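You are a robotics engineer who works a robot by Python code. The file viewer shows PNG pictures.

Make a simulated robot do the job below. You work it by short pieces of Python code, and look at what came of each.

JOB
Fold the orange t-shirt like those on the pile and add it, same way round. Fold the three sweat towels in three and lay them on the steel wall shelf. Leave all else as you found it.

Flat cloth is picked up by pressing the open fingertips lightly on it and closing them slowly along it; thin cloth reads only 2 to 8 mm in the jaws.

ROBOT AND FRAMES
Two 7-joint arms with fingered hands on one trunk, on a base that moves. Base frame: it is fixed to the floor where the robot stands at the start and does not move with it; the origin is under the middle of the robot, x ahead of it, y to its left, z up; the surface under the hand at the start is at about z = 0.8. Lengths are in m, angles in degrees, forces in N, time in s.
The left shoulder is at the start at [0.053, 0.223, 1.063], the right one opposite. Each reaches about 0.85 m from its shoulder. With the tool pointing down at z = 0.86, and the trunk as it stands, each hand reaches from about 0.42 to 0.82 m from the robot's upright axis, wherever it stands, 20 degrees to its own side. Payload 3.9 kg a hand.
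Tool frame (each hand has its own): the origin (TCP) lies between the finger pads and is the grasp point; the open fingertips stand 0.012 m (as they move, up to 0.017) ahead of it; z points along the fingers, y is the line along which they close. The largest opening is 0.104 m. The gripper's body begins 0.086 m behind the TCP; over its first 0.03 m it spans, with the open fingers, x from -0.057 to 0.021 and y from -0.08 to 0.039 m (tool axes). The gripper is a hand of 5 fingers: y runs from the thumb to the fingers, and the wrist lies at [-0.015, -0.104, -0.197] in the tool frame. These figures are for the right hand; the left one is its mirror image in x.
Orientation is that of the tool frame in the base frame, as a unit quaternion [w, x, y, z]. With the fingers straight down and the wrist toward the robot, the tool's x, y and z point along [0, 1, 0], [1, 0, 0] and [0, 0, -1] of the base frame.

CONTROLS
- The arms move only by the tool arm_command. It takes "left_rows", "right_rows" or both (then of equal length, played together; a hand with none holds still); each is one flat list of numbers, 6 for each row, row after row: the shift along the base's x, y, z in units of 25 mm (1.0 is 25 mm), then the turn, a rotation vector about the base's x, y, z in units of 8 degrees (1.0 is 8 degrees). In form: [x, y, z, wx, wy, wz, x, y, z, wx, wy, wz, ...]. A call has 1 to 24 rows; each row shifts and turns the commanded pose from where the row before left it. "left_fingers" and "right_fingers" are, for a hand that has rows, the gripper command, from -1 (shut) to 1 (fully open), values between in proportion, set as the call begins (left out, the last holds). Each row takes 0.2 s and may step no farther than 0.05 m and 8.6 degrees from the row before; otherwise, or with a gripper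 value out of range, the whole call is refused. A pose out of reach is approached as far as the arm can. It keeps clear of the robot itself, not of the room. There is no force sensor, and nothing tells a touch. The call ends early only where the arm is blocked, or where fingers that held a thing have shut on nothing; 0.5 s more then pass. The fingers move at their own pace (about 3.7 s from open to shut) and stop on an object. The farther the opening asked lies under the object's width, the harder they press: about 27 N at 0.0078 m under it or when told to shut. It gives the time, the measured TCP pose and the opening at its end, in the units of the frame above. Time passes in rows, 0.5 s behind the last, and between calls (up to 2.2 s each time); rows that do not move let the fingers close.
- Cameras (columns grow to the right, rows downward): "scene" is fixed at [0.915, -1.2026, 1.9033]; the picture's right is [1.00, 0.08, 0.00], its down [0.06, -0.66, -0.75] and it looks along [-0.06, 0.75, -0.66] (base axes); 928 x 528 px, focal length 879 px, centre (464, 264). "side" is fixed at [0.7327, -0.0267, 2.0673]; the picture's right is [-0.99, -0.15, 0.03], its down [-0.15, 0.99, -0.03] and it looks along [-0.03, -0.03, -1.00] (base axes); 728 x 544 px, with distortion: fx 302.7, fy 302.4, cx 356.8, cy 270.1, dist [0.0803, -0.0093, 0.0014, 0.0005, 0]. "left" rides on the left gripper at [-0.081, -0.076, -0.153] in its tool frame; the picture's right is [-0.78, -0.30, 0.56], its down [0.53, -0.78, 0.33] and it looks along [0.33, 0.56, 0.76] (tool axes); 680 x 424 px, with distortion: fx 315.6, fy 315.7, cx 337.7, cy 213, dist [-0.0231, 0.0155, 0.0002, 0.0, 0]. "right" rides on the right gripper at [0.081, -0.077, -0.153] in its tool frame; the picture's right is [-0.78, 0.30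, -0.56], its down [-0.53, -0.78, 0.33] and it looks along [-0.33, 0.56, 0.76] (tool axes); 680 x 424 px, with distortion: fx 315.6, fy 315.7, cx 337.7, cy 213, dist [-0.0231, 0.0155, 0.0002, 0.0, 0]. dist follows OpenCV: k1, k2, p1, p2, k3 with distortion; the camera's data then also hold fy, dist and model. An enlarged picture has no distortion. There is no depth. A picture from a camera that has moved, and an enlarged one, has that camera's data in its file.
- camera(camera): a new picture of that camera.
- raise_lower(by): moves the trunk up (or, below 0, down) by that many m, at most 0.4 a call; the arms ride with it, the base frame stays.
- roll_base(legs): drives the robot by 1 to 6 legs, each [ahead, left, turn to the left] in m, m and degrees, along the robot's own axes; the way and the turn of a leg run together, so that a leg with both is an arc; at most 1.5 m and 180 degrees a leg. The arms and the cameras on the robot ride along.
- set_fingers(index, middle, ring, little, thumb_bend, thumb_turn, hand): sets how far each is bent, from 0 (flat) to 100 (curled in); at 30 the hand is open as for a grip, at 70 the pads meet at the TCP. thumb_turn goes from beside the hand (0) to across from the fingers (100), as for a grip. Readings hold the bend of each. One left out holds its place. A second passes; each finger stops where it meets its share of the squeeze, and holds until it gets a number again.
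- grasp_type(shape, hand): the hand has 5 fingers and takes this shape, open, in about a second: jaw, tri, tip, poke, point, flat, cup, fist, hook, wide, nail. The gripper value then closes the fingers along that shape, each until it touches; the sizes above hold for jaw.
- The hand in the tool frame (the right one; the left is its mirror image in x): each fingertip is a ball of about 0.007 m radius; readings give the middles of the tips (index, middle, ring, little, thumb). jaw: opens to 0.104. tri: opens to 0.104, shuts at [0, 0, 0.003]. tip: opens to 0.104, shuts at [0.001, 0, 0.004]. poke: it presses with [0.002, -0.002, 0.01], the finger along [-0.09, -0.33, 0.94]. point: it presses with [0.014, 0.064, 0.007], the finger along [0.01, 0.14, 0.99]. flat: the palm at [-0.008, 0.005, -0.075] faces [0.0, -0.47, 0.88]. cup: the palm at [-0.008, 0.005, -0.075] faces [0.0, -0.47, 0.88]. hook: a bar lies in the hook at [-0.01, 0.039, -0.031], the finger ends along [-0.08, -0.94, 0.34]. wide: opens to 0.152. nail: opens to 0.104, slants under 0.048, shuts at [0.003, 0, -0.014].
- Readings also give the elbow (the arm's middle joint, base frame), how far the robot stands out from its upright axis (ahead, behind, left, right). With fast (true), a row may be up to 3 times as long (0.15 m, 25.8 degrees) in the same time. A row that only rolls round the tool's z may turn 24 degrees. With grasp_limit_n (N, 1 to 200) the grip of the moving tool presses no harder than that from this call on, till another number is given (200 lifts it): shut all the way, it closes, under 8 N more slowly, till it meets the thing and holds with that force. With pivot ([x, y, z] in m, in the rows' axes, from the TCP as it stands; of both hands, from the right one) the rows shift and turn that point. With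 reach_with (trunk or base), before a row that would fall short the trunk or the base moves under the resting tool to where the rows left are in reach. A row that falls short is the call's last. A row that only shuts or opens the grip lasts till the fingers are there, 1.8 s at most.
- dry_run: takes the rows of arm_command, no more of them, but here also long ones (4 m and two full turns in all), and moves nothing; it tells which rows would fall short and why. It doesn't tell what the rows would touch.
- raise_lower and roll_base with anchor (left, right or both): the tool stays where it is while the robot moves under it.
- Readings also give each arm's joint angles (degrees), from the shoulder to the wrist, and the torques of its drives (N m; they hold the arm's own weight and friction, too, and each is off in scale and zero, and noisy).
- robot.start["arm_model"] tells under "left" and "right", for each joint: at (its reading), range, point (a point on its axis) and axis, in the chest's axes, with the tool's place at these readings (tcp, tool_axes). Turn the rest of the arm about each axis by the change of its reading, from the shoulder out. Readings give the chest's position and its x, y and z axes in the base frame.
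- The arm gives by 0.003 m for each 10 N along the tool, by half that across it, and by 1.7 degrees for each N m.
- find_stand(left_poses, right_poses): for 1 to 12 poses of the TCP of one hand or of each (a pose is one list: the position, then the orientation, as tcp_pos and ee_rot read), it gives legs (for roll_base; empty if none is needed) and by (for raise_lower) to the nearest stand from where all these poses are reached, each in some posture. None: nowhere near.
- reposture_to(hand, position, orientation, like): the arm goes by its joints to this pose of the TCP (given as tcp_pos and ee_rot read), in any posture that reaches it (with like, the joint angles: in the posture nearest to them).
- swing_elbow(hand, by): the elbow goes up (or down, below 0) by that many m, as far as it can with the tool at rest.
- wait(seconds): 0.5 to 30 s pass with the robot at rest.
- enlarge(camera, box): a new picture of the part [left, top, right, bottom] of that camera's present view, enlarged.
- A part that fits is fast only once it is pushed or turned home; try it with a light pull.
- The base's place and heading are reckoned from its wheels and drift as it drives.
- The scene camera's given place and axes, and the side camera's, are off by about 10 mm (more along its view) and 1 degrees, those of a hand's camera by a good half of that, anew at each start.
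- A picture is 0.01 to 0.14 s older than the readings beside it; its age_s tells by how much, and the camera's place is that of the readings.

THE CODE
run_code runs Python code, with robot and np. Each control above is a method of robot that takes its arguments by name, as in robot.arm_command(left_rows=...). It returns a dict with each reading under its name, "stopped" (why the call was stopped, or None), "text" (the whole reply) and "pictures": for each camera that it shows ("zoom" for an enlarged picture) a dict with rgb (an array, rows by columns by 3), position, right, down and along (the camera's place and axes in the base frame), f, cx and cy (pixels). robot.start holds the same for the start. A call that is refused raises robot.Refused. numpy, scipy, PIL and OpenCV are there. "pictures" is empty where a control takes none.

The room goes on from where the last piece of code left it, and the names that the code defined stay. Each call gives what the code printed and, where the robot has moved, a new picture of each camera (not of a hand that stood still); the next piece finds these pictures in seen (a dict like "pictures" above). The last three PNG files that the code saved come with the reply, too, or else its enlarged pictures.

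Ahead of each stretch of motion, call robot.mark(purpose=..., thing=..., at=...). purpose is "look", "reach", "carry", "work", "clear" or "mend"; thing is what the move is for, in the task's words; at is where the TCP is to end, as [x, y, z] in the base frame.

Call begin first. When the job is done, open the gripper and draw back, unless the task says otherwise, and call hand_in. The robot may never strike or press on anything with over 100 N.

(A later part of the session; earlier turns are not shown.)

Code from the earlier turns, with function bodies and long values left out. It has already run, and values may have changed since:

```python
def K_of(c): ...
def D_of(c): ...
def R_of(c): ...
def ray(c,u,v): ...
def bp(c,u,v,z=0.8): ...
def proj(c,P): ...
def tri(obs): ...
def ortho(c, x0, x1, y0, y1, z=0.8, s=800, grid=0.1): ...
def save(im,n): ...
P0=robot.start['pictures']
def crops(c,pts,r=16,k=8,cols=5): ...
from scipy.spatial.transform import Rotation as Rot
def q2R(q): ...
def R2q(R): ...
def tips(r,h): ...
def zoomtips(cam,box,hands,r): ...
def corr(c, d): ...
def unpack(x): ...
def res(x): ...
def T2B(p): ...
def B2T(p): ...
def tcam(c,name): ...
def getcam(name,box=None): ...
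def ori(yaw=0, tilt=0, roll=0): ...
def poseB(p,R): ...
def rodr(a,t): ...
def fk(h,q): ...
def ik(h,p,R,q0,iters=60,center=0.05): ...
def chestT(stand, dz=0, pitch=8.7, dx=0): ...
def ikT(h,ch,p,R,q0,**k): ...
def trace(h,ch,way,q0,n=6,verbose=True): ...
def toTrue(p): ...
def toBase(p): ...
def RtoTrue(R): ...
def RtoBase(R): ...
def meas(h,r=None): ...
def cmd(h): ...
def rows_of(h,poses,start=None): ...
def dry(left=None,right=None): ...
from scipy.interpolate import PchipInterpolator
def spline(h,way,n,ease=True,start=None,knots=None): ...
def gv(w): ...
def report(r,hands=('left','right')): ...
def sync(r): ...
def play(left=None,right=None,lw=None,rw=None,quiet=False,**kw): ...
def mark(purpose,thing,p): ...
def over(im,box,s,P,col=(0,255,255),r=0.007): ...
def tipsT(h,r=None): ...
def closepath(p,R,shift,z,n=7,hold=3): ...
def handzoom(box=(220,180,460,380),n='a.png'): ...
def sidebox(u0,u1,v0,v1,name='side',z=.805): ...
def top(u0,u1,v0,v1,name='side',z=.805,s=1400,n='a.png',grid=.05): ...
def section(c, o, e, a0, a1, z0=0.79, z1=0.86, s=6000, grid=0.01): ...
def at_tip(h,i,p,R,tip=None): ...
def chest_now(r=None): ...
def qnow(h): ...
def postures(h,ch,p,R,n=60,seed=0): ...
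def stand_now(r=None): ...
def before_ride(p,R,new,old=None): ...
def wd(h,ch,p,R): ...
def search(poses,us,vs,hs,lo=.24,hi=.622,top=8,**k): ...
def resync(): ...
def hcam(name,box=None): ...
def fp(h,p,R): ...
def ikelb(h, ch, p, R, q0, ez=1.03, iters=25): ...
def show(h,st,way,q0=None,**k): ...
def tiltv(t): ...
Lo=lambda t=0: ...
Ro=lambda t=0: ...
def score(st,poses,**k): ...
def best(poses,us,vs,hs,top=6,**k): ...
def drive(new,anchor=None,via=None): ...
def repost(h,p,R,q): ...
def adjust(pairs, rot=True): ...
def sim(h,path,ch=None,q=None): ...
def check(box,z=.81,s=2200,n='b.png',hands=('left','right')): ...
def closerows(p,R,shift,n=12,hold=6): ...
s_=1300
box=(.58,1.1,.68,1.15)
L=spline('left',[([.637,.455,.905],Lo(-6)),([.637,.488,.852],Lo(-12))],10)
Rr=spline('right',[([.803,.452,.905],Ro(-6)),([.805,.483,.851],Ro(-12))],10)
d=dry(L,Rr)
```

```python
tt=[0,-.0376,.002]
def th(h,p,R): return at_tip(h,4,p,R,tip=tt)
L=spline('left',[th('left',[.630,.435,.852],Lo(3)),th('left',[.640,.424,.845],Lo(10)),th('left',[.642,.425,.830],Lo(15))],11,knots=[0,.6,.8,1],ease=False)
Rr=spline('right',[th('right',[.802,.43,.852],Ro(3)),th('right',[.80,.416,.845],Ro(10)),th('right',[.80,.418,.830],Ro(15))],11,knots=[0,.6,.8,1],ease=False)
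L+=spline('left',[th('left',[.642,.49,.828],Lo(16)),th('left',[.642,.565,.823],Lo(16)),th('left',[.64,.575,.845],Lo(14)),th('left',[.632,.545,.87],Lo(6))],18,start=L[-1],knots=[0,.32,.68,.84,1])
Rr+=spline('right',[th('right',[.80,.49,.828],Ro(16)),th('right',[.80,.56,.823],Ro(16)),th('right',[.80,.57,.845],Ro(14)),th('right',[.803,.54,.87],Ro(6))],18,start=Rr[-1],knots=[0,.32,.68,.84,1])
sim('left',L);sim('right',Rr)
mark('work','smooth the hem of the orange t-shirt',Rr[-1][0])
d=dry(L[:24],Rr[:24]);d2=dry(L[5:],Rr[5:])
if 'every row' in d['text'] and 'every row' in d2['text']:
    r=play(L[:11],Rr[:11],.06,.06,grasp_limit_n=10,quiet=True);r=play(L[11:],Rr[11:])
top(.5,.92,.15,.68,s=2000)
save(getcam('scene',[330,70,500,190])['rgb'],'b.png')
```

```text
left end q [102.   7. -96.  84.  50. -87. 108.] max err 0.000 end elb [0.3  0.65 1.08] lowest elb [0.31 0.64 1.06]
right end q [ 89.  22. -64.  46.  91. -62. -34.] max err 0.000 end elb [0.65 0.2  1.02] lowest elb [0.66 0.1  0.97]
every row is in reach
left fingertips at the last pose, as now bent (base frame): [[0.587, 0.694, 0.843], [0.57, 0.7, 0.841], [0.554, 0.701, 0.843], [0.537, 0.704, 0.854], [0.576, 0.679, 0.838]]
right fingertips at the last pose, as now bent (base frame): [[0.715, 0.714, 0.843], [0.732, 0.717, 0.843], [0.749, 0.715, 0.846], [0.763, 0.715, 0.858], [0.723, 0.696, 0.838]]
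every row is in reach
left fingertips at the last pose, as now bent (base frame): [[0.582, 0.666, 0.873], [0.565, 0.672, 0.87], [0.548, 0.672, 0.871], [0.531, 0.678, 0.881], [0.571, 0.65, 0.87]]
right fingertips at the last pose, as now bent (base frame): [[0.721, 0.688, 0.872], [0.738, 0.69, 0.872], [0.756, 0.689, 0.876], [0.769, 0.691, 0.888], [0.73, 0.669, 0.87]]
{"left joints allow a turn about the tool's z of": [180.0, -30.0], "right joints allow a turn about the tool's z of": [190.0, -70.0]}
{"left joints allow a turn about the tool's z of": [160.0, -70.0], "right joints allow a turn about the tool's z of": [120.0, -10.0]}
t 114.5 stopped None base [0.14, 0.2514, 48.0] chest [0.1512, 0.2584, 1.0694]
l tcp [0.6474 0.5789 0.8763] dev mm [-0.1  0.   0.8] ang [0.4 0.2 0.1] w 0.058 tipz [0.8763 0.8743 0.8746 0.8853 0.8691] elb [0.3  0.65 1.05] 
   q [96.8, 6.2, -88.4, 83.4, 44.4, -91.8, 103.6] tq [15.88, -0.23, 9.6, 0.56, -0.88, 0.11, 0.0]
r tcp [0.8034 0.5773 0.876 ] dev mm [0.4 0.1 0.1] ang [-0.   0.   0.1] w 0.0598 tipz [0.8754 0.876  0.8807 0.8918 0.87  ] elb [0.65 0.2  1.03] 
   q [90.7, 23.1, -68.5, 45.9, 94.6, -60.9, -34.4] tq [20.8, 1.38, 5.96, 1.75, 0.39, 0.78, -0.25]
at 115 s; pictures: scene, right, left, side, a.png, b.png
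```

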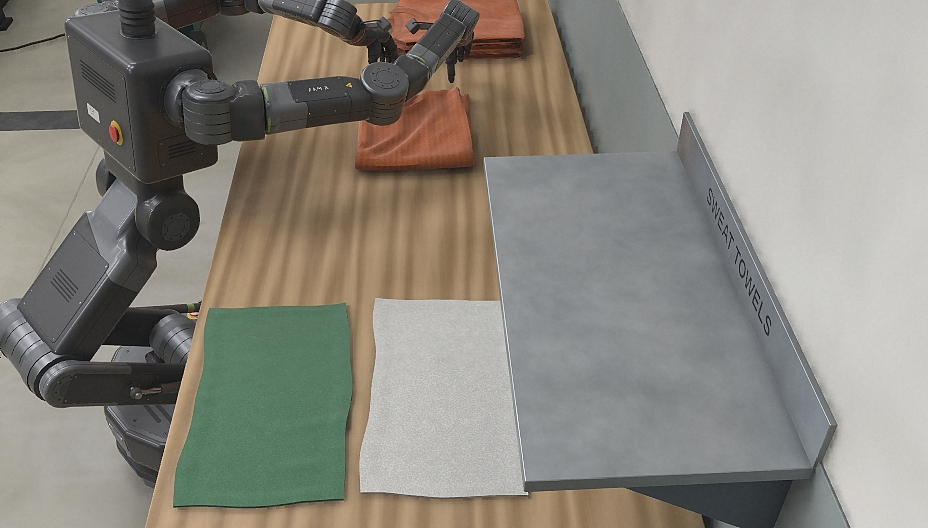

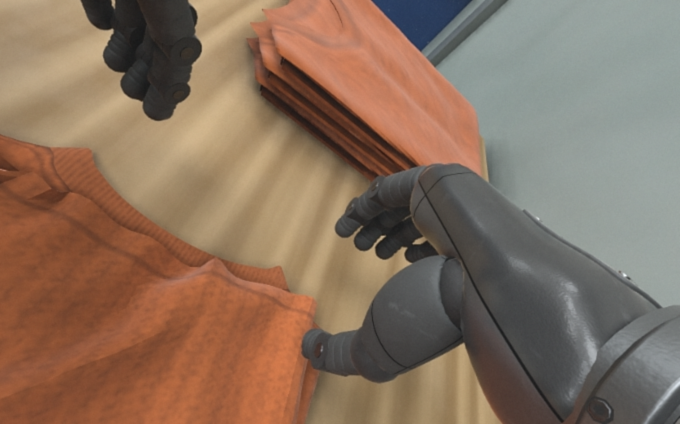

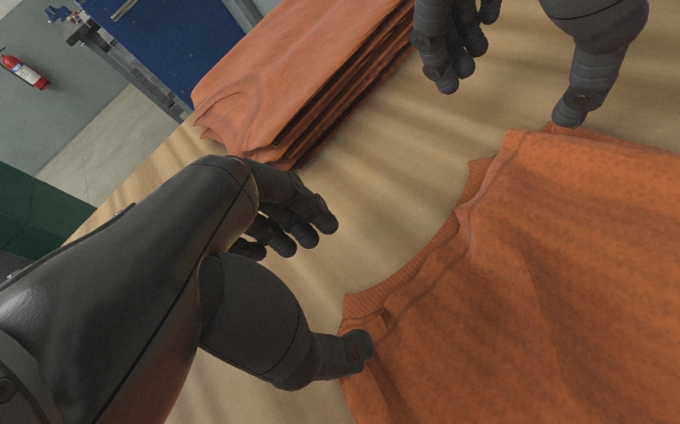

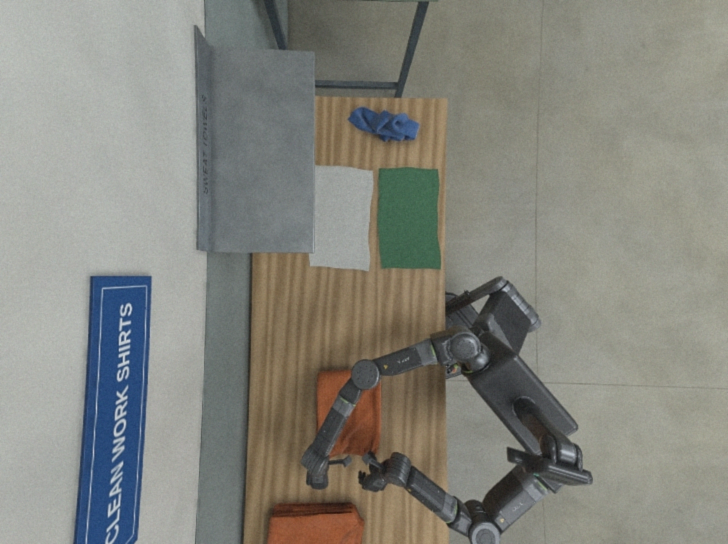

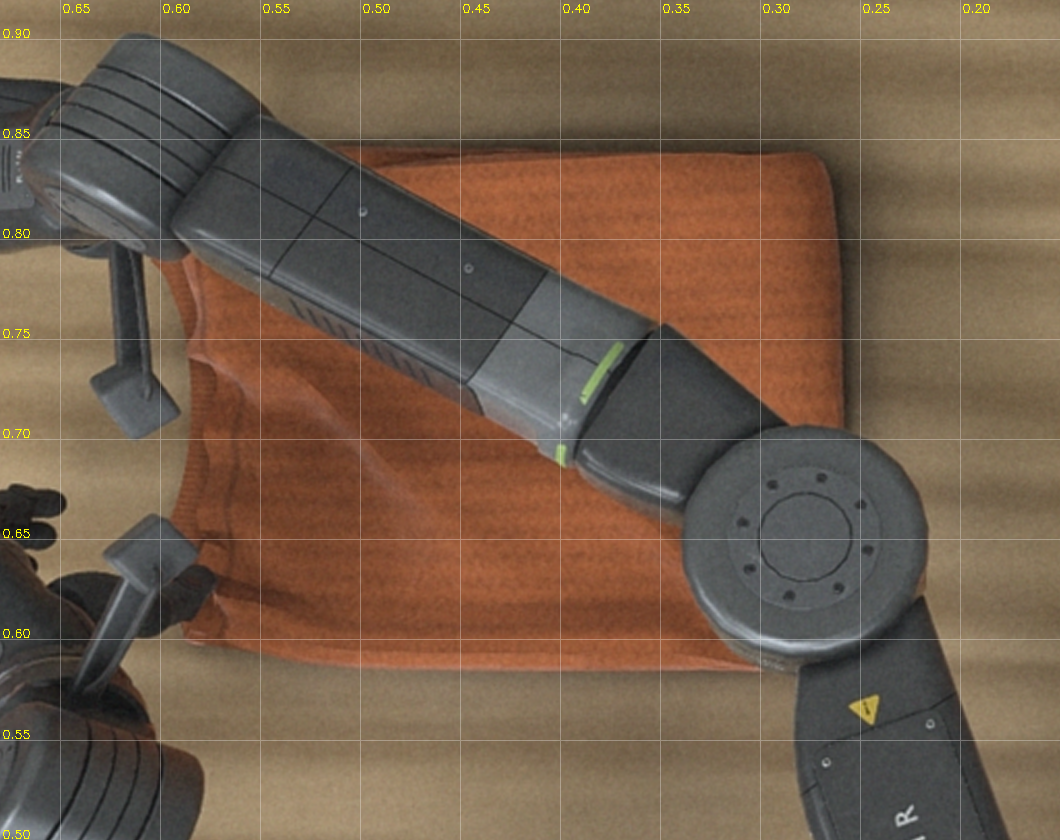

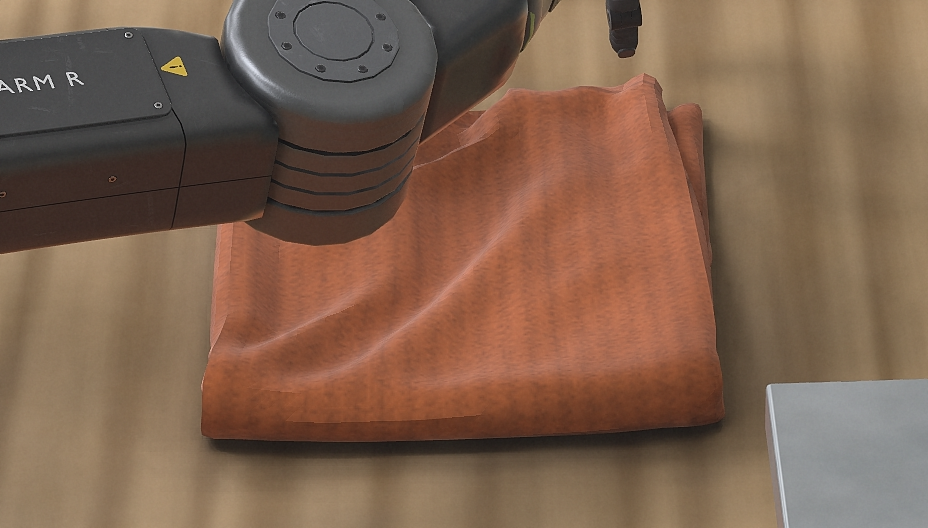

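```python
resync()
pl=np.array([.627,.527,.8175]);pr=np.array([.801,.523,.816])
mark('reach','open end of the folded orange t-shirt',pr)
L=spline('left',[(pl+[0,0,.04],Lo(1)),(pl,Lo(1))],10);Rr=spline('right',[(pr+[0,0,.04],Ro(1)),(pr,Ro(1))],10)
d=dry(L,Rr)
if 'every row' in d['text']: r=play(L,Rr,.075,.075)
check((.55,.88,.42,.66))
```

```text
every row is in reach
left fingertips at the last pose, as now bent (base frame): [[0.578, 0.644, 0.815], [0.562, 0.648, 0.811], [0.546, 0.654, 0.811], [0.53, 0.661, 0.82], [0.55, 0.574, 0.814]]
right fingertips at the last pose, as now bent (base frame): [[0.722, 0.666, 0.812], [0.739, 0.669, 0.812], [0.755, 0.672, 0.817], [0.77, 0.676, 0.829], [0.738, 0.593, 0.812]]
{"left joints allow a turn about the tool's z of": [80.0, -90.0], "right joints allow a turn about the tool's z of": [140.0, -30.0]}
t 117.0 stopped None base [0.14, 0.2514, 48.0] chest [0.1497, 0.2569, 1.0705]
l tcp [0.6267 0.5272 0.8192] dev mm [-0.3  0.2  1.7] ang [-0.2 -0.1  0.2] w 0.0751 tipz [0.8176 0.8137 0.8124 0.8237 0.8164] elb [0.3  0.65 1.02] 
   q [89.8, 5.3, -89.7, 88.9, 42.0, -91.9, 112.2] tq [12.81, -0.84, 7.55, 1.22, -0.23, 0.09, -0.03]
r tcp [0.8009 0.5234 0.8192] dev mm [-0.1  0.4  3.2] ang [ 0.2  0.2 -0.2] w 0.0757 tipz [0.8164 0.8161 0.8205 0.8331 0.815 ] elb [0.66 0.16 1.  ] 
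   q [84.5, 30.6, -69.5, 55.8, 91.7, -60.4, -31.9] tq [17.35, 1.89, 4.75, -0.06, 0.01, 0.39, -0.3]
at 117 s; pictures: scene, right, left, side, b.png
```

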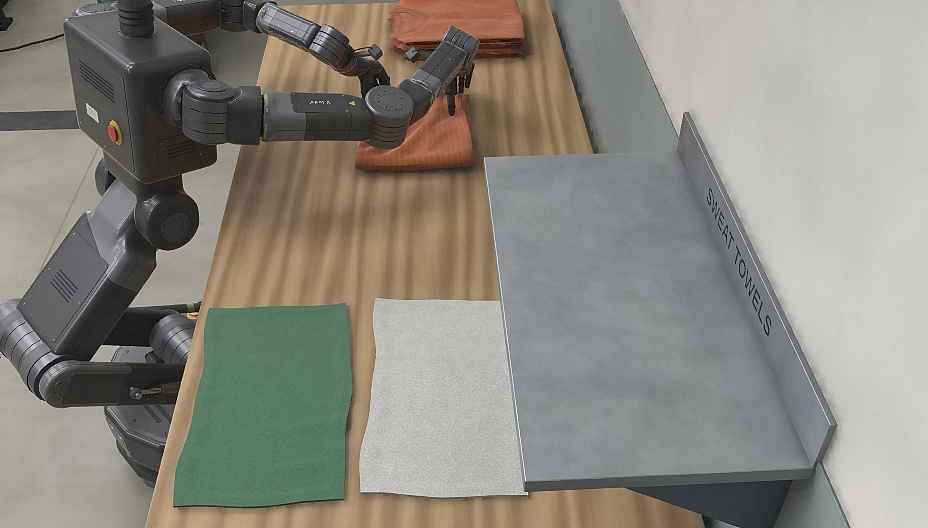

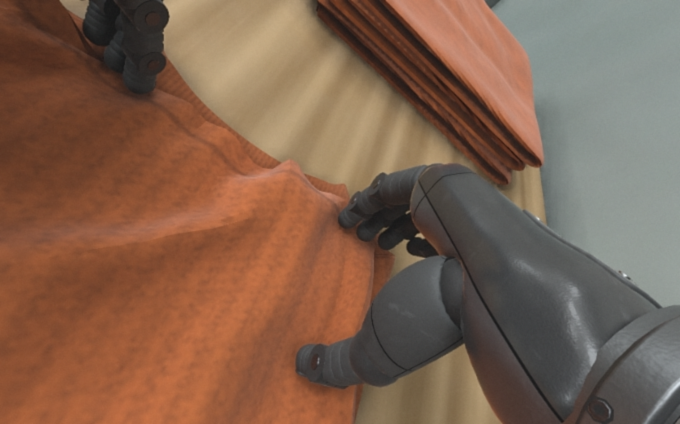

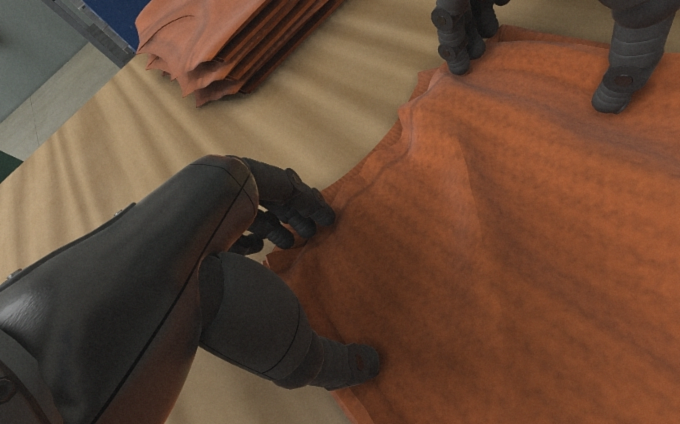

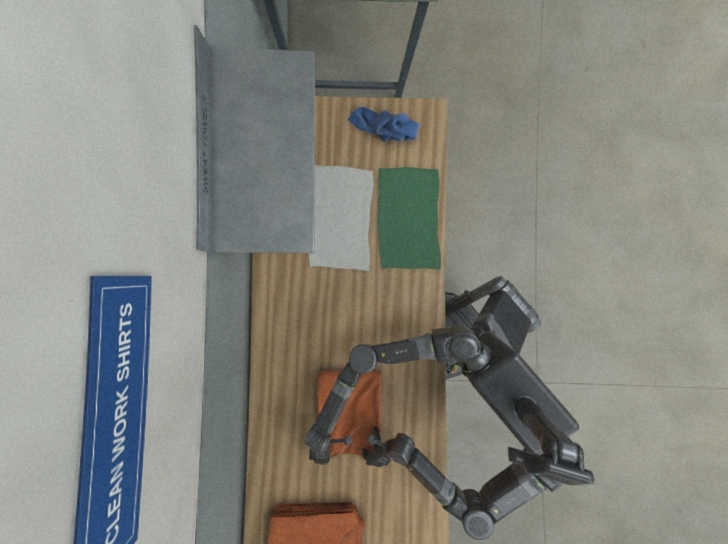

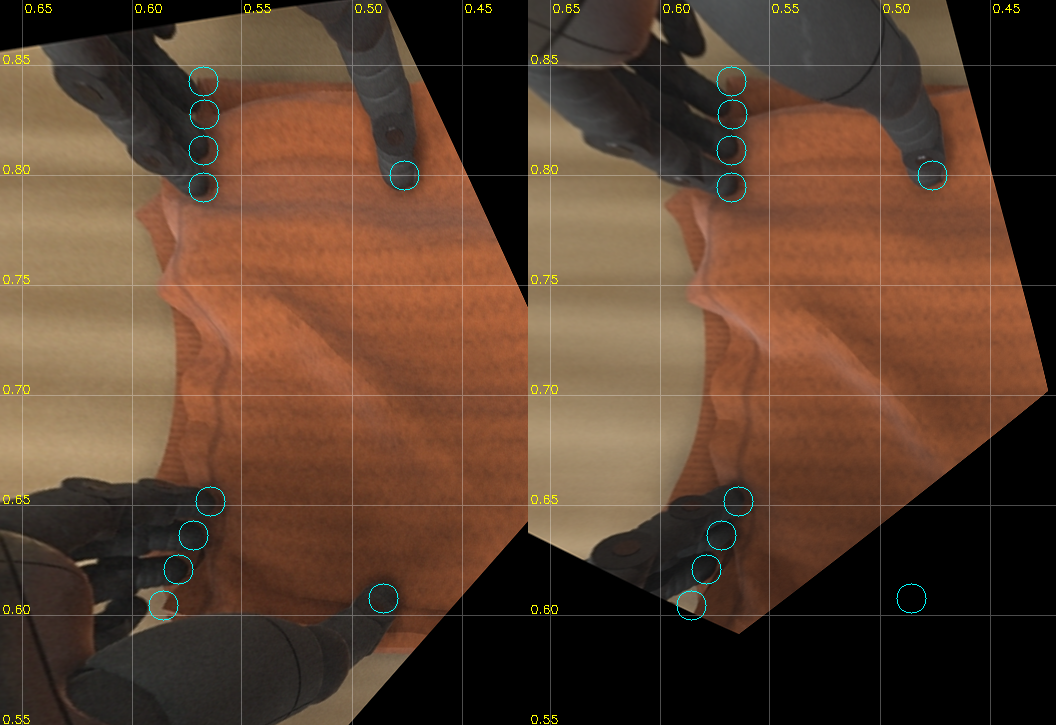

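```python
pl[2]=.8155
mark('work','pinch the folded orange t-shirt',pr+[0,-.02,0])
r=play(closerows(pl,Lo(1),[-.008,-.02,0],n=14,hold=8),closerows(pr,Ro(1),[0,-.02,0],n=14,hold=8),0,0,grasp_limit_n=7.5)
print(r['left_fingertips'],r['right_fingertips'])
mark('carry','folded orange t-shirt to the pile',[.80,.40,1.13])
r=play(spline('left',[([.619,.505,.845],Lo(1)),([.619,.49,.89],Lo(3))],6),spline('right',[([.801,.501,.845],Ro(1)),([.801,.487,.89],Ro(3))],6))
print(r['left_fingertips'],r['right_fingertips'])
save(getcam('scene',[330,50,500,190])['rgb'],'b.png')
handzoom(box=(100,0,680,424))
```

```text
{"left joints allow a turn about the tool's z of": [80.0, -100.0], "right joints allow a turn about the tool's z of": [150.0, -30.0]}
t 122.2 stopped None base [0.14, 0.2514, 48.0] chest [0.1498, 0.2568, 1.0703]
l tcp [0.6196 0.5074 0.8182] dev mm [0.6 0.4 2.7] ang [-0.2 -0.4 -0. ] w 0.0213 tipz [0.8174 0.8129 0.8121 0.8219 0.8167] elb [0.3  0.64 1.01] 
   q [89.1, 4.2, -89.6, 91.2, 41.2, -94.3, 114.6] tq [11.3, -1.0, 6.43, 2.55, 0.42, -0.15, -0.08]
r tcp [0.8005 0.5041 0.8205] dev mm [-0.5  1.1  4.5] ang [ 0.3  0.1 -0.1] w 0.0101 tipz [0.8157 0.816  0.8205 0.8347 0.8162] elb [0.66 0.13 1.  ] 
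   q [83.5, 34.4, -68.9, 60.6, 91.7, -60.6, -30.9] tq [15.19, 2.97, 4.77, -0.09, -0.3, 0.4, -0.31]
[[-0.0058, 0.015, 0.0023], [0.0103, 0.0179, 0.0035], [0.0279, 0.0134, 0.0005], [0.0423, 0.0147, -0.0126], [-0.0029, -0.0155, 0.0019]] [[0.0056, 0.0026, 0.0049], [-0.0108, 0.0028, 0.0045], [-0.0282, 0.0, -0.0001], [-0.0432, 0.0431, -0.0134], [-0.0003, -0.0267, 0.0037]]
{"left joints allow a turn about the tool's z of": [220.0, -90.0], "right joints allow a turn about the tool's z of": [160.0, -40.0]}
t 123.9 stopped None base [0.14, 0.2514, 48.0] chest [0.1513, 0.2573, 1.0702]
l tcp [0.6185 0.4897 0.89  ] dev mm [-0.5 -0.3  0. ] ang [-0.5 -0.1  0. ] w 0.0143 tipz [0.8877 0.8841 0.8842 0.8936 0.8875] elb [0.31 0.63 1.05] 
   q [95.8, 1.3, -84.8, 92.6, 46.7, -102.0, 113.1] tq [14.46, 0.35, 9.71, 0.9, -0.68, -0.25, 0.02]
r tcp [0.8007 0.4872 0.8899] dev mm [-0.3  0.2 -0.1] ang [-0.1  0.1 -0.1] w 0.0099 tipz [0.8865 0.8855 0.8899 0.9053 0.8857] elb [0.67 0.11 1.03] 
   q [88.9, 38.8, -67.8, 66.4, 93.8, -65.5, -27.3] tq [19.64, 2.03, 8.14, 0.71, 0.14, 0.97, -0.4]
[[-0.0062, 0.0141, 0.0041], [0.0102, 0.0135, 0.0046], [0.0285, 0.0102, 0.0008], [0.0423, 0.0108, -0.0115], [-0.0028, -0.0141, 0.0025]] [[0.0067, 0.0034, 0.0036], [-0.0108, 0.0028, 0.0045], [-0.0282, 0.0, -0.0001], [-0.0432, 0.0431, -0.0134], [0.0003, -0.0254, 0.0029]]
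at 125 s; pictures: scene, right, left, side, b.png, a.png
```

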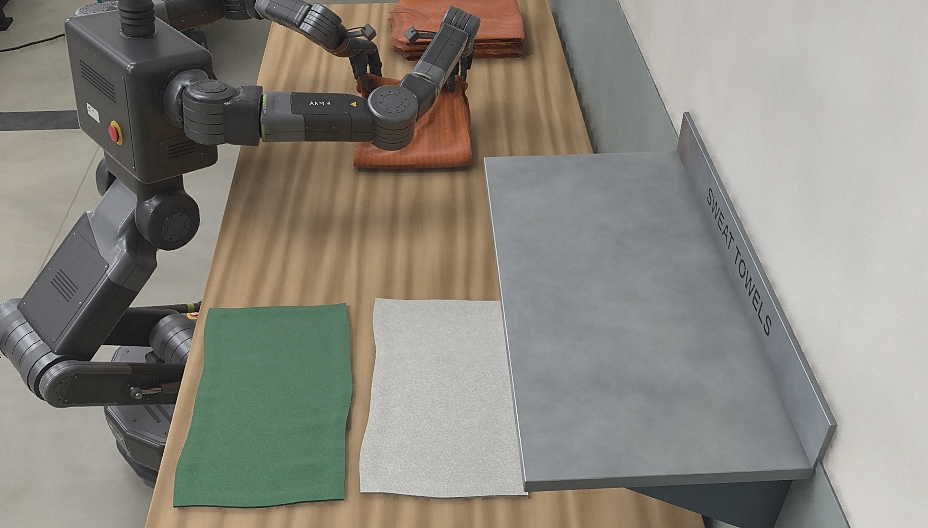

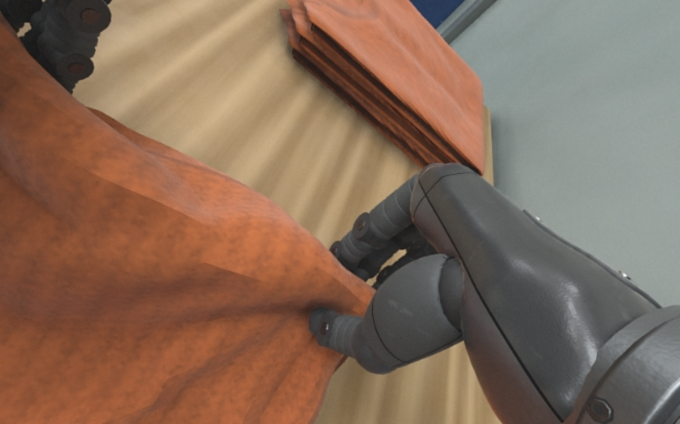

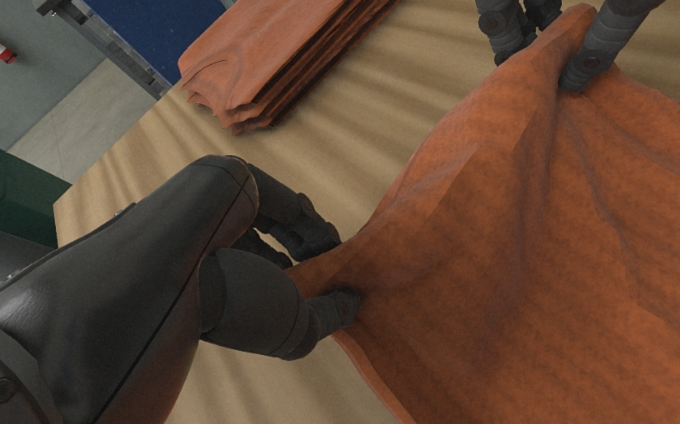

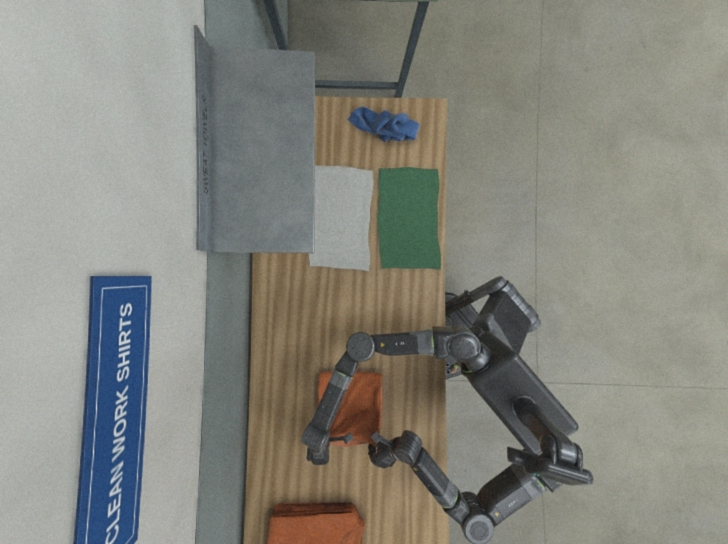

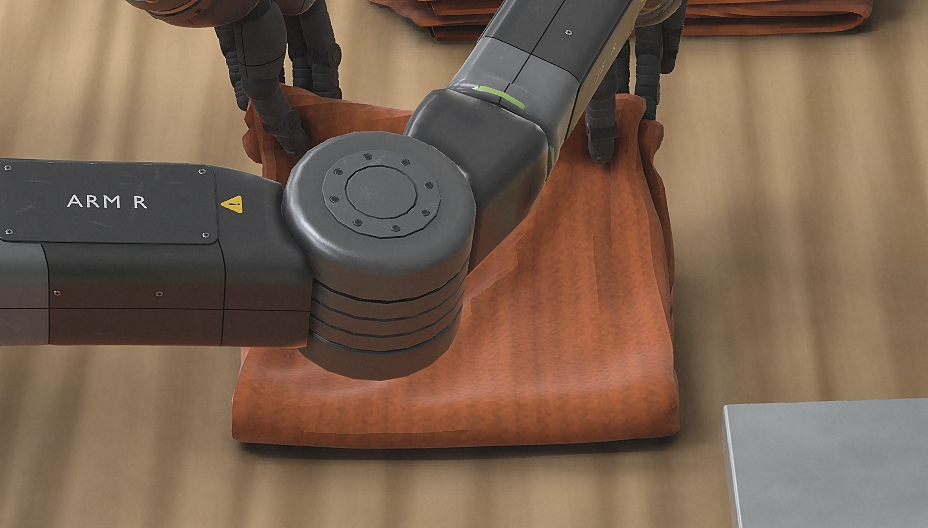

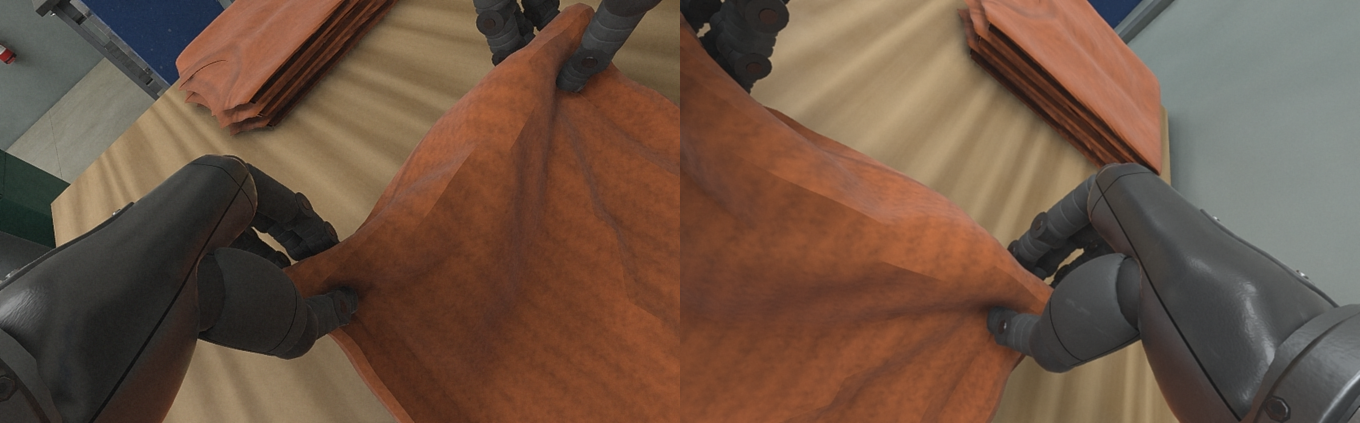

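```python
HALF=.092
def pair(c,phi,t,half=None):
    Z=Rot.from_euler('z',phi,degrees=True);d=Z.apply([half or HALF,0,0]);c=np.array(c,float)
    return (c-d,Z*Lo(t)),(c+d,Z*Ro(t))
def pairpath(way,n,start,knots=None,ease=True):
    # way: (u,v,z,phi,t)
    W=np.array([start]+way,float)
    if knots is None:
        d=np.linalg.norm(np.diff(W[:,:3],axis=0),axis=1)+.004*np.abs(np.diff(W[:,3:],axis=0)).sum(1)+1e-6;knots=np.r_[0,np.cumsum(d)]/d.sum()
    t=np.arange(1,n+1)/n
    if ease: t=0.45*t+0.55*(0.5-0.5*np.cos(np.pi*t))
    X=PchipInterpolator(knots,W)(t);P=[pair(x[:3],x[3],x[4]) for x in X]
    return [p[0] for p in P],[p[1] for p in P]
S5=np.array([.18,.75,12.]);print('leg dist',np.hypot(.375-S5[0],1.06-S5[1]))
cpre,_=before_ride([.96,.907,1.17],Rot.identity(),S5);phi=-90+stand_now()[2]-S5[2];print(cpre,phi)
L,Rr=pairpath([(.71,.46,.98,0,12),(.712,.46,1.08,-3,24),(.72,.53,1.16,-22,35),(*cpre,phi,42)],30,(.71,.4885,.89,0,3))
qa=sim('left',L);qb=sim('right',Rr)
L2,R2=pairpath([(1.0,.907,1.13,-90,42),(.96,.907,1.07,-90,40),(.85,.907,.97,-90,32),(.775,.907,.905,-90,20),(.80,.907,.90,-90,-12),(.63,.907,.89,-90,-18)],30,(.96,.907,1.17,-90,42))
ch=chestT(S5,dx=.002);sim('left',L2,ch,qa);sim('right',R2,ch,qb)
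d=dry(L[5::3],Rr[5::3])
```

```text
leg dist 0.3662308015445998
[0.77530611 0.73500423 1.17      ] -61.98972647790799
left end q [116.   1. -58.   4. 107. -48. -54.] max err 0.011 end elb [0.31 0.62 1.17] lowest elb [0.32 0.62 1.06]
right end q [110.  10. -72.  57.  21. -68.  60.] max err 0.000 end elb [0.62 0.26 1.13] lowest elb [0.67 0.11 1.03]
left end q [  99.    2.  -16.    4.   43. -103.  -30.] max err 0.148 end elb [0.51 1.06 1.08] lowest elb [0.5  1.06 1.08]
right end q [  89.   21.  -70.  107.   66. -109.   90.] max err 0.000 end elb [0.6  0.51 1.02] lowest elb [0.6 0.5 1. ]
left hand would fall short: row 9 (row 9: the arm is stretched; short by 0.009 m and 1.0 degrees; no clear posture reaches the last pose from here; it does with the base 0.1 m ahead and 0.0 to the left; it does with the tool turned by [20.0, -20.0, 10.0] degrees about the base axes; with reach_with the robot looks for a place from which the rows are in reach)
left fingertips at the last pose, as now bent (base frame): [[0.638, 0.907, 1.174], [0.635, 0.923, 1.176], [0.627, 0.939, 1.178], [0.617, 0.951, 1.19], [0.615, 0.91, 1.159]]
right fingertips at the last pose, as now bent (base frame): [[0.732, 0.771, 1.169], [0.743, 0.757, 1.169], [0.749, 0.74, 1.17], [0.776, 0.741, 1.208], [0.719, 0.753, 1.151]]
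at 125 s; pictures: scene, side
```

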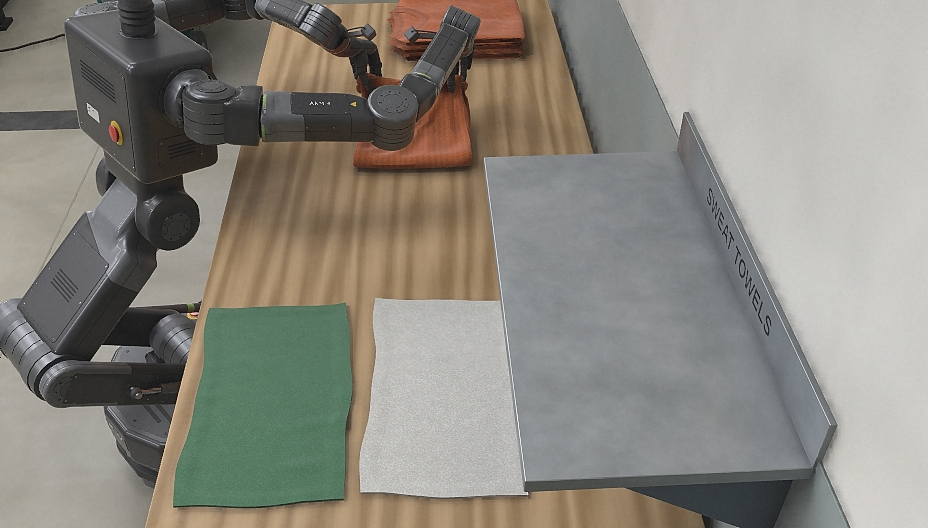

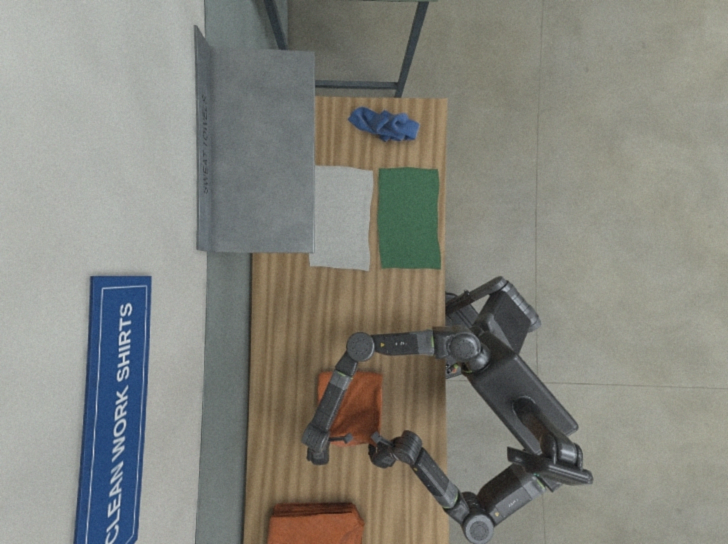

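```python
poses=[]
for c,t in[((.99,.907,1.13),50),((.775,.907,.905),20),((.63,.907,.89),-18)]:
    a,b=pair(c,-90,t);poses+=[('left',*a),('right',*b)]
search(poses,[.19,.205],np.arange(.70,.785,.02),np.arange(-10,15,2.5),top=8,dx=.002)
for S5 in[np.array([.2,.77,0.]),np.array([.2,.77,4.])]:
    print(S5,'leg dist',np.hypot(.375-S5[0],1.06-S5[1]))
    cpre,_=before_ride([.95,.907,1.17],Rot.identity(),S5);phi=-90+stand_now()[2]-S5[2];print(cpre,phi)
    L,Rr=pairpath([(.71,.46,.98,0,12),(.712,.46,1.08,-3,24),(.705,.54,1.16,-20,38),(*cpre,phi,48)],30,(.71,.4885,.89,0,3))
    qa=sim('left',L);qb=sim('right',Rr)
    L2,R2=pairpath([(.985,.907,1.13,-90,50),(.95,.907,1.07,-90,45),(.85,.907,.97,-90,34),(.775,.907,.905,-90,20),(.79,.907,.90,-90,-8),(.63,.907,.89,-90,-18)],30,(.95,.907,1.17,-90,48))
    ch=chestT(S5,dx=.002);sim('left',L2,ch,qa);sim('right',R2,ch,qb)
```

```text
[0.051 0.205 0.78  2.5   0.382 0.571]
[0.046 0.205 0.76  2.5   0.387 0.576]
[0.045 0.205 0.78  0.    0.373 0.577]
[0.042 0.205 0.78  5.    0.391 0.58 ]
[0.038 0.205 0.76  5.    0.396 0.584]
[0.037 0.19  0.78  2.5   0.396 0.585]
[0.037 0.205 0.74  2.5   0.393 0.585]
[0.036 0.205 0.76  0.    0.378 0.586]
[0.2  0.77 0.  ] leg dist 0.338710791088799
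[0.64677071 0.81720939 1.17      ] -49.98972647790799
left end q [115.  43. -85.  65.  95. -29. -10.] max err 0.000 end elb [0.11 0.74 1.14] lowest elb [0.32 0.62 1.06]
right end q [107.  -1. -70.  58.  13. -64.  64.] max err 0.000 end elb [0.58 0.31 1.12] lowest elb [0.67 0.11 1.03]
left end q [104.  69. -91. 113. 102. -67.  26.] max err 0.000 end elb [0.39 1.29 1.08] lowest elb [0.41 1.29 1.06]
right end q [  86.    9.  -69.  103.   62. -111.   84.] max err 0.000 end elb [0.58 0.52 1.  ] lowest elb [0.57 0.51 0.98]
[0.2  0.77 4.  ] leg dist 0.338710791088799
[0.68654179 0.78185199 1.17      ] -53.98972647790799
left end q [114.  36. -83.  60.  98. -30. -14.] max err 0.000 end elb [0.15 0.73 1.14] lowest elb [0.32 0.62 1.06]
right end q [106.   5. -70.  64.  13. -68.  64.] max err 0.000 end elb [0.6  0.29 1.11] lowest elb [0.67 0.11 1.03]
left end q [104.  62. -91. 110. 103. -67.  25.] max err 0.000 end elb [0.39 1.29 1.08] lowest elb [0.4  1.28 1.06]
right end q [  86.   13.  -68.  107.   63. -112.   86.] max err 0.000 end elb [0.59 0.52 1.  ] lowest elb [0.58 0.51 0.98]
at 125 s; pictures: none, as the robot has not moved
```

```python
S5=np.array([.185,.76,2.5])
cpre,_=before_ride([.93,.907,1.17],Rot.identity(),S5);phi=-90+stand_now()[2]-S5[2];print(cpre,phi)
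L,Rr=pairpath([(.71,.455,.98,0,12),(.712,.45,1.08,-3,24),(.705,.53,1.16,-20,38),(*cpre,phi,48)],24,(.71,.4885,.89,0,3))
d=dry(L,Rr)
if 'every row' in d['text']: r=play(L,Rr)
print(r['left_fingertips'],r['right_fingertips'])
save(getcam('scene',[280,0,560,160])['rgb'],'b.png')
```

```text
[0.66186262 0.80032351 1.17      ] -52.48972647790799
every row is in reach
left fingertips at the last pose, as now bent (base frame): [[0.505, 0.947, 1.174], [0.5, 0.963, 1.177], [0.489, 0.978, 1.179], [0.476, 0.987, 1.191], [0.483, 0.948, 1.158]]
right fingertips at the last pose, as now bent (base frame): [[0.621, 0.83, 1.169], [0.634, 0.817, 1.169], [0.643, 0.802, 1.17], [0.667, 0.805, 1.211], [0.612, 0.811, 1.149]]
{"left joints allow a turn about the tool's z of": [40.0, 0.0], "right joints allow a turn about the tool's z of": [50.0, -90.0]}
t 130.6 stopped None base [0.14, 0.2514, 48.0] chest [0.1495, 0.2601, 1.0694]
l tcp [0.605  0.8743 1.169 ] dev mm [-0.9  1.  -1. ] ang [-0.5  0.2 -0.2] w 0.0081 tipz [1.1727 1.1746 1.1766 1.1895 1.1583] elb [0.13 0.74 1.15] 
   q [116.8, 39.6, -87.6, 63.5, 100.1, -28.8, -12.9] tq [16.91, -0.79, 9.9, -1.12, -0.2, 1.25, 0.03]
r tcp [0.7172 0.7282 1.1695] dev mm [-0.6  0.9 -0.5] ang [-0.   0.1  0.1] w 0.0078 tipz [1.1692 1.1685 1.1696 1.2104 1.1499] elb [0.59 0.3  1.12] 
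   q [107.3, 2.7, -71.5, 62.6, 14.1, -67.4, 65.2] tq [20.18, 2.76, 7.66, -0.41, -1.29, 0.4, -0.36]
[[-0.0059, 0.012, 0.0047], [0.0122, 0.011, 0.0052], [0.0279, 0.006, 0.0012], [0.0432, 0.0074, -0.0119], [-0.0029, -0.0126, 0.0024]] [[0.0058, 0.003, 0.0037], [-0.011, 0.0031, 0.0049], [-0.0282, 0.0, -0.0001], [-0.0432, 0.0431, -0.0134], [-0.0006, -0.0241, 0.0026]]
at 131 s; pictures: scene, right, left, side, b.png
```

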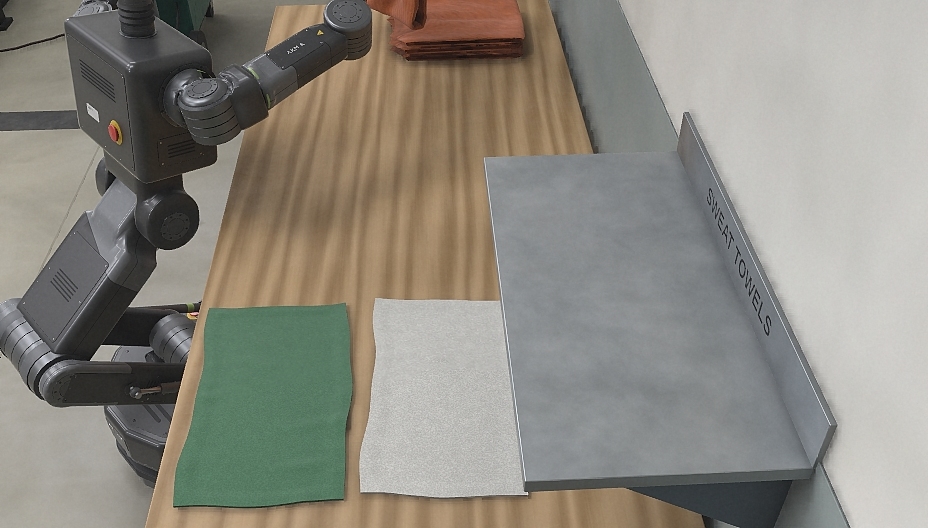

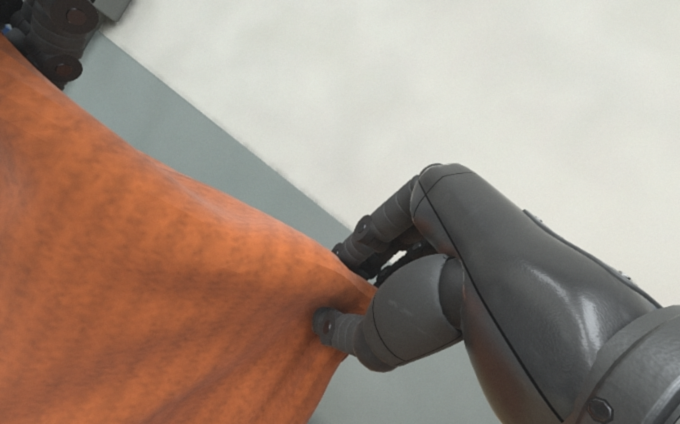

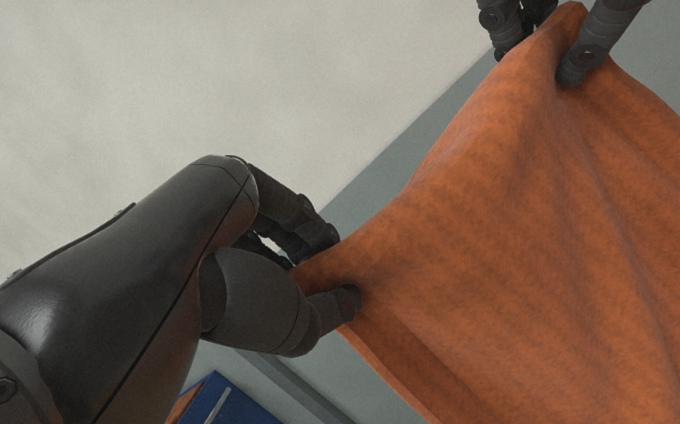

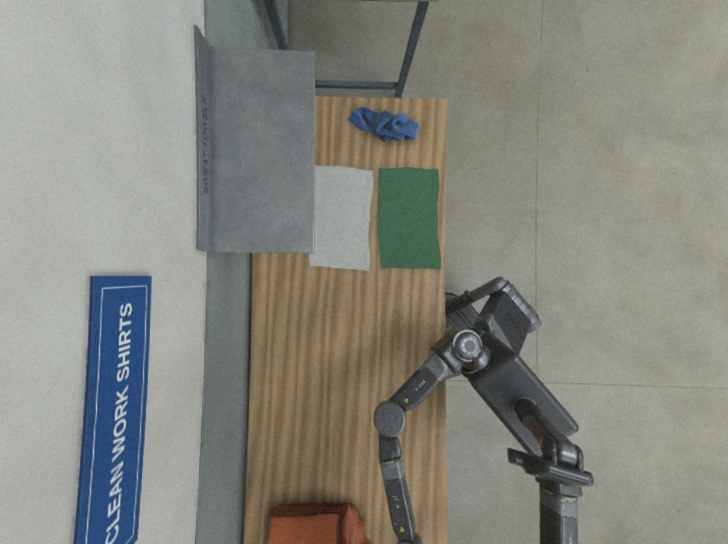

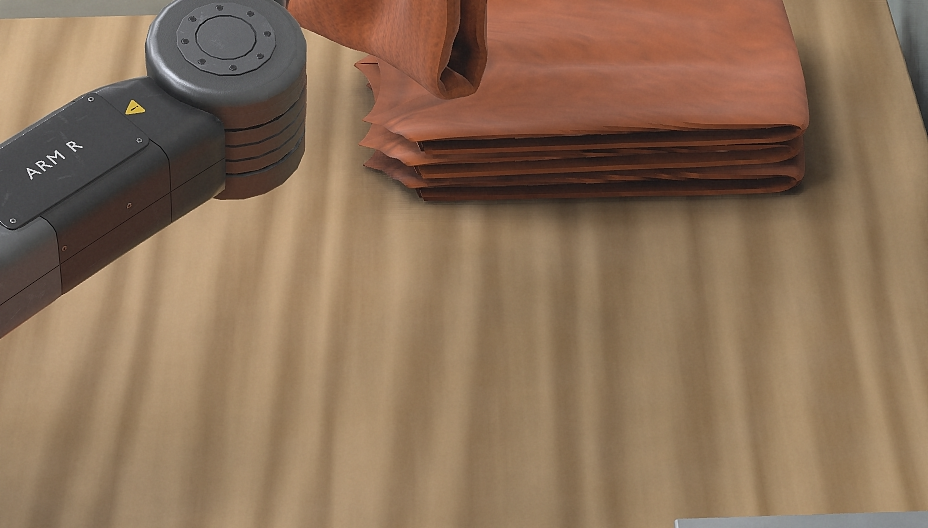

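```python
c1=getcam('scene',[350,0,505,88]);c2=getcam('side',[290,454,410,544])
save(c1['rgb'],'a.png');save(c2['rgb'],'b.png')
o,d=ray(tcam(P0['scene'],'scene'),418,29.6)
for z in(.88,.9,.92,.94): print((o+d*(z-o[2])/d[2]).round(3))
```

```text
[0.731 0.784 0.88 ]
[0.731 0.742 0.9  ]
[0.731 0.7   0.92 ]
[0.731 0.659 0.94 ]
at 133 s; pictures: a.png, b.png
```

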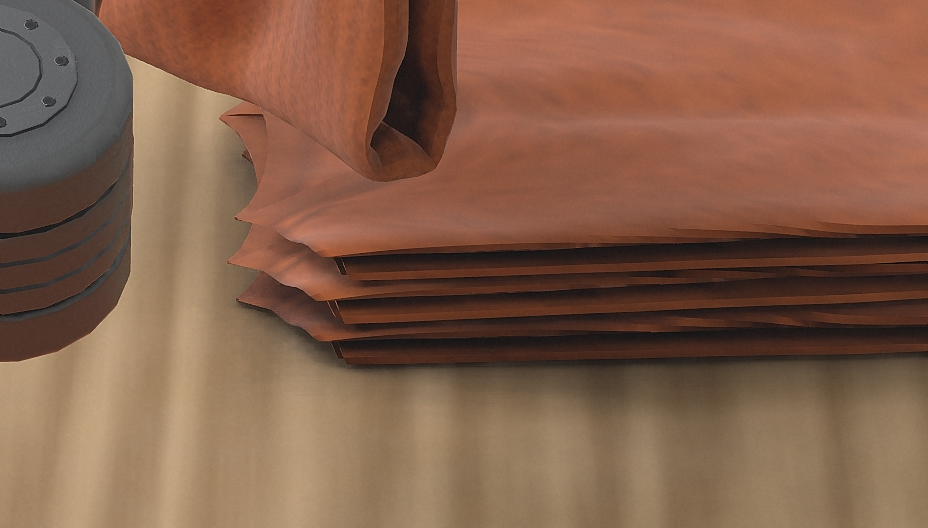

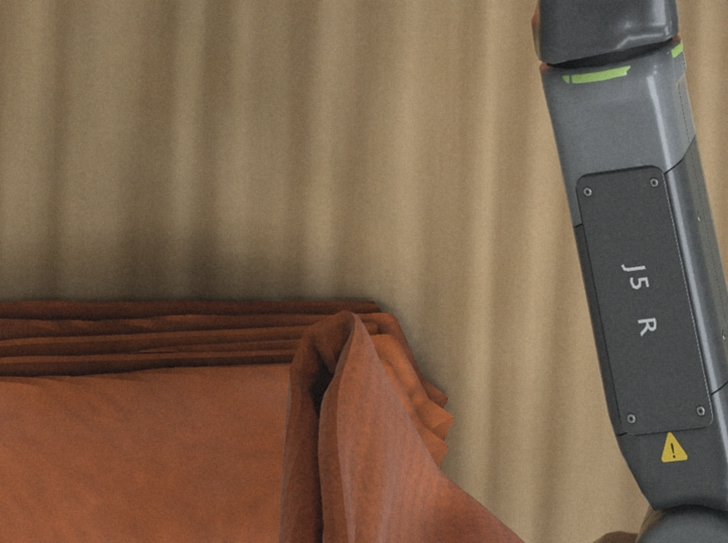

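```python
pc,e=tri([(c1,395,178),(c2,340,318)]);pR,RR=meas('right');print(pc,e);corner_rel=RR.inv().apply(pc-pR)
mark('carry','folded orange t-shirt to the pile',[.93,.815,1.17])
r=drive(S5)
c1=getcam('scene',[430,0,585,88]);c2=getcam('side',[230,454,350,544])
save(c1['rgb'],'a.png');save(c2['rgb'],'b.png')
pR,RR=meas('right');pe=pR+RR.apply(corner_rel);print('expected corner',pe,proj(c1,pe),proj(c2,pe))
```

```text
[0.72433587 0.68639454 0.92644964] [0.0017466140954960209, 0.0017466140954958504]
legs [[  0.219   0.494 -37.51 ]] stand [0.194 0.769 1.61 ]
t 136.8 stopped None base [0.0979, 0.7901, 9.6] chest [0.1124, 0.7961, 1.0694]
l tcp [0.9444 1.0051 1.1683] dev mm [0. 0. 0.] ang [0. 0. 0.] w 0.0081 tipz [1.1721 1.1743 1.1759 1.1888 1.1566] elb [0.48 1.2  1.15] 
   q [116.7, 39.7, -87.5, 63.4, 100.2, -28.8, -13.1] tq [17.19, -0.65, 9.67, -0.74, -0.24, 1.24, 0.06]
r tcp [0.9416 0.8203 1.1691] dev mm [0. 0. 0.] ang [0. 0. 0.] w 0.0078 tipz [1.1688 1.1681 1.1692 1.2101 1.1495] elb [0.57 0.56 1.12] 
   q [107.3, 2.6, -71.5, 62.6, 14.1, -67.4, 65.2] tq [21.01, 3.61, 7.15, -0.25, -1.28, 0.23, -0.3]
expected corner [0.92084215 0.78289342 0.926119  ] [[371.30219327  65.93666735]] [[361.10037046 489.04622378]]
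at 137 s; pictures: scene, right, left, side, a.png, b.png
```

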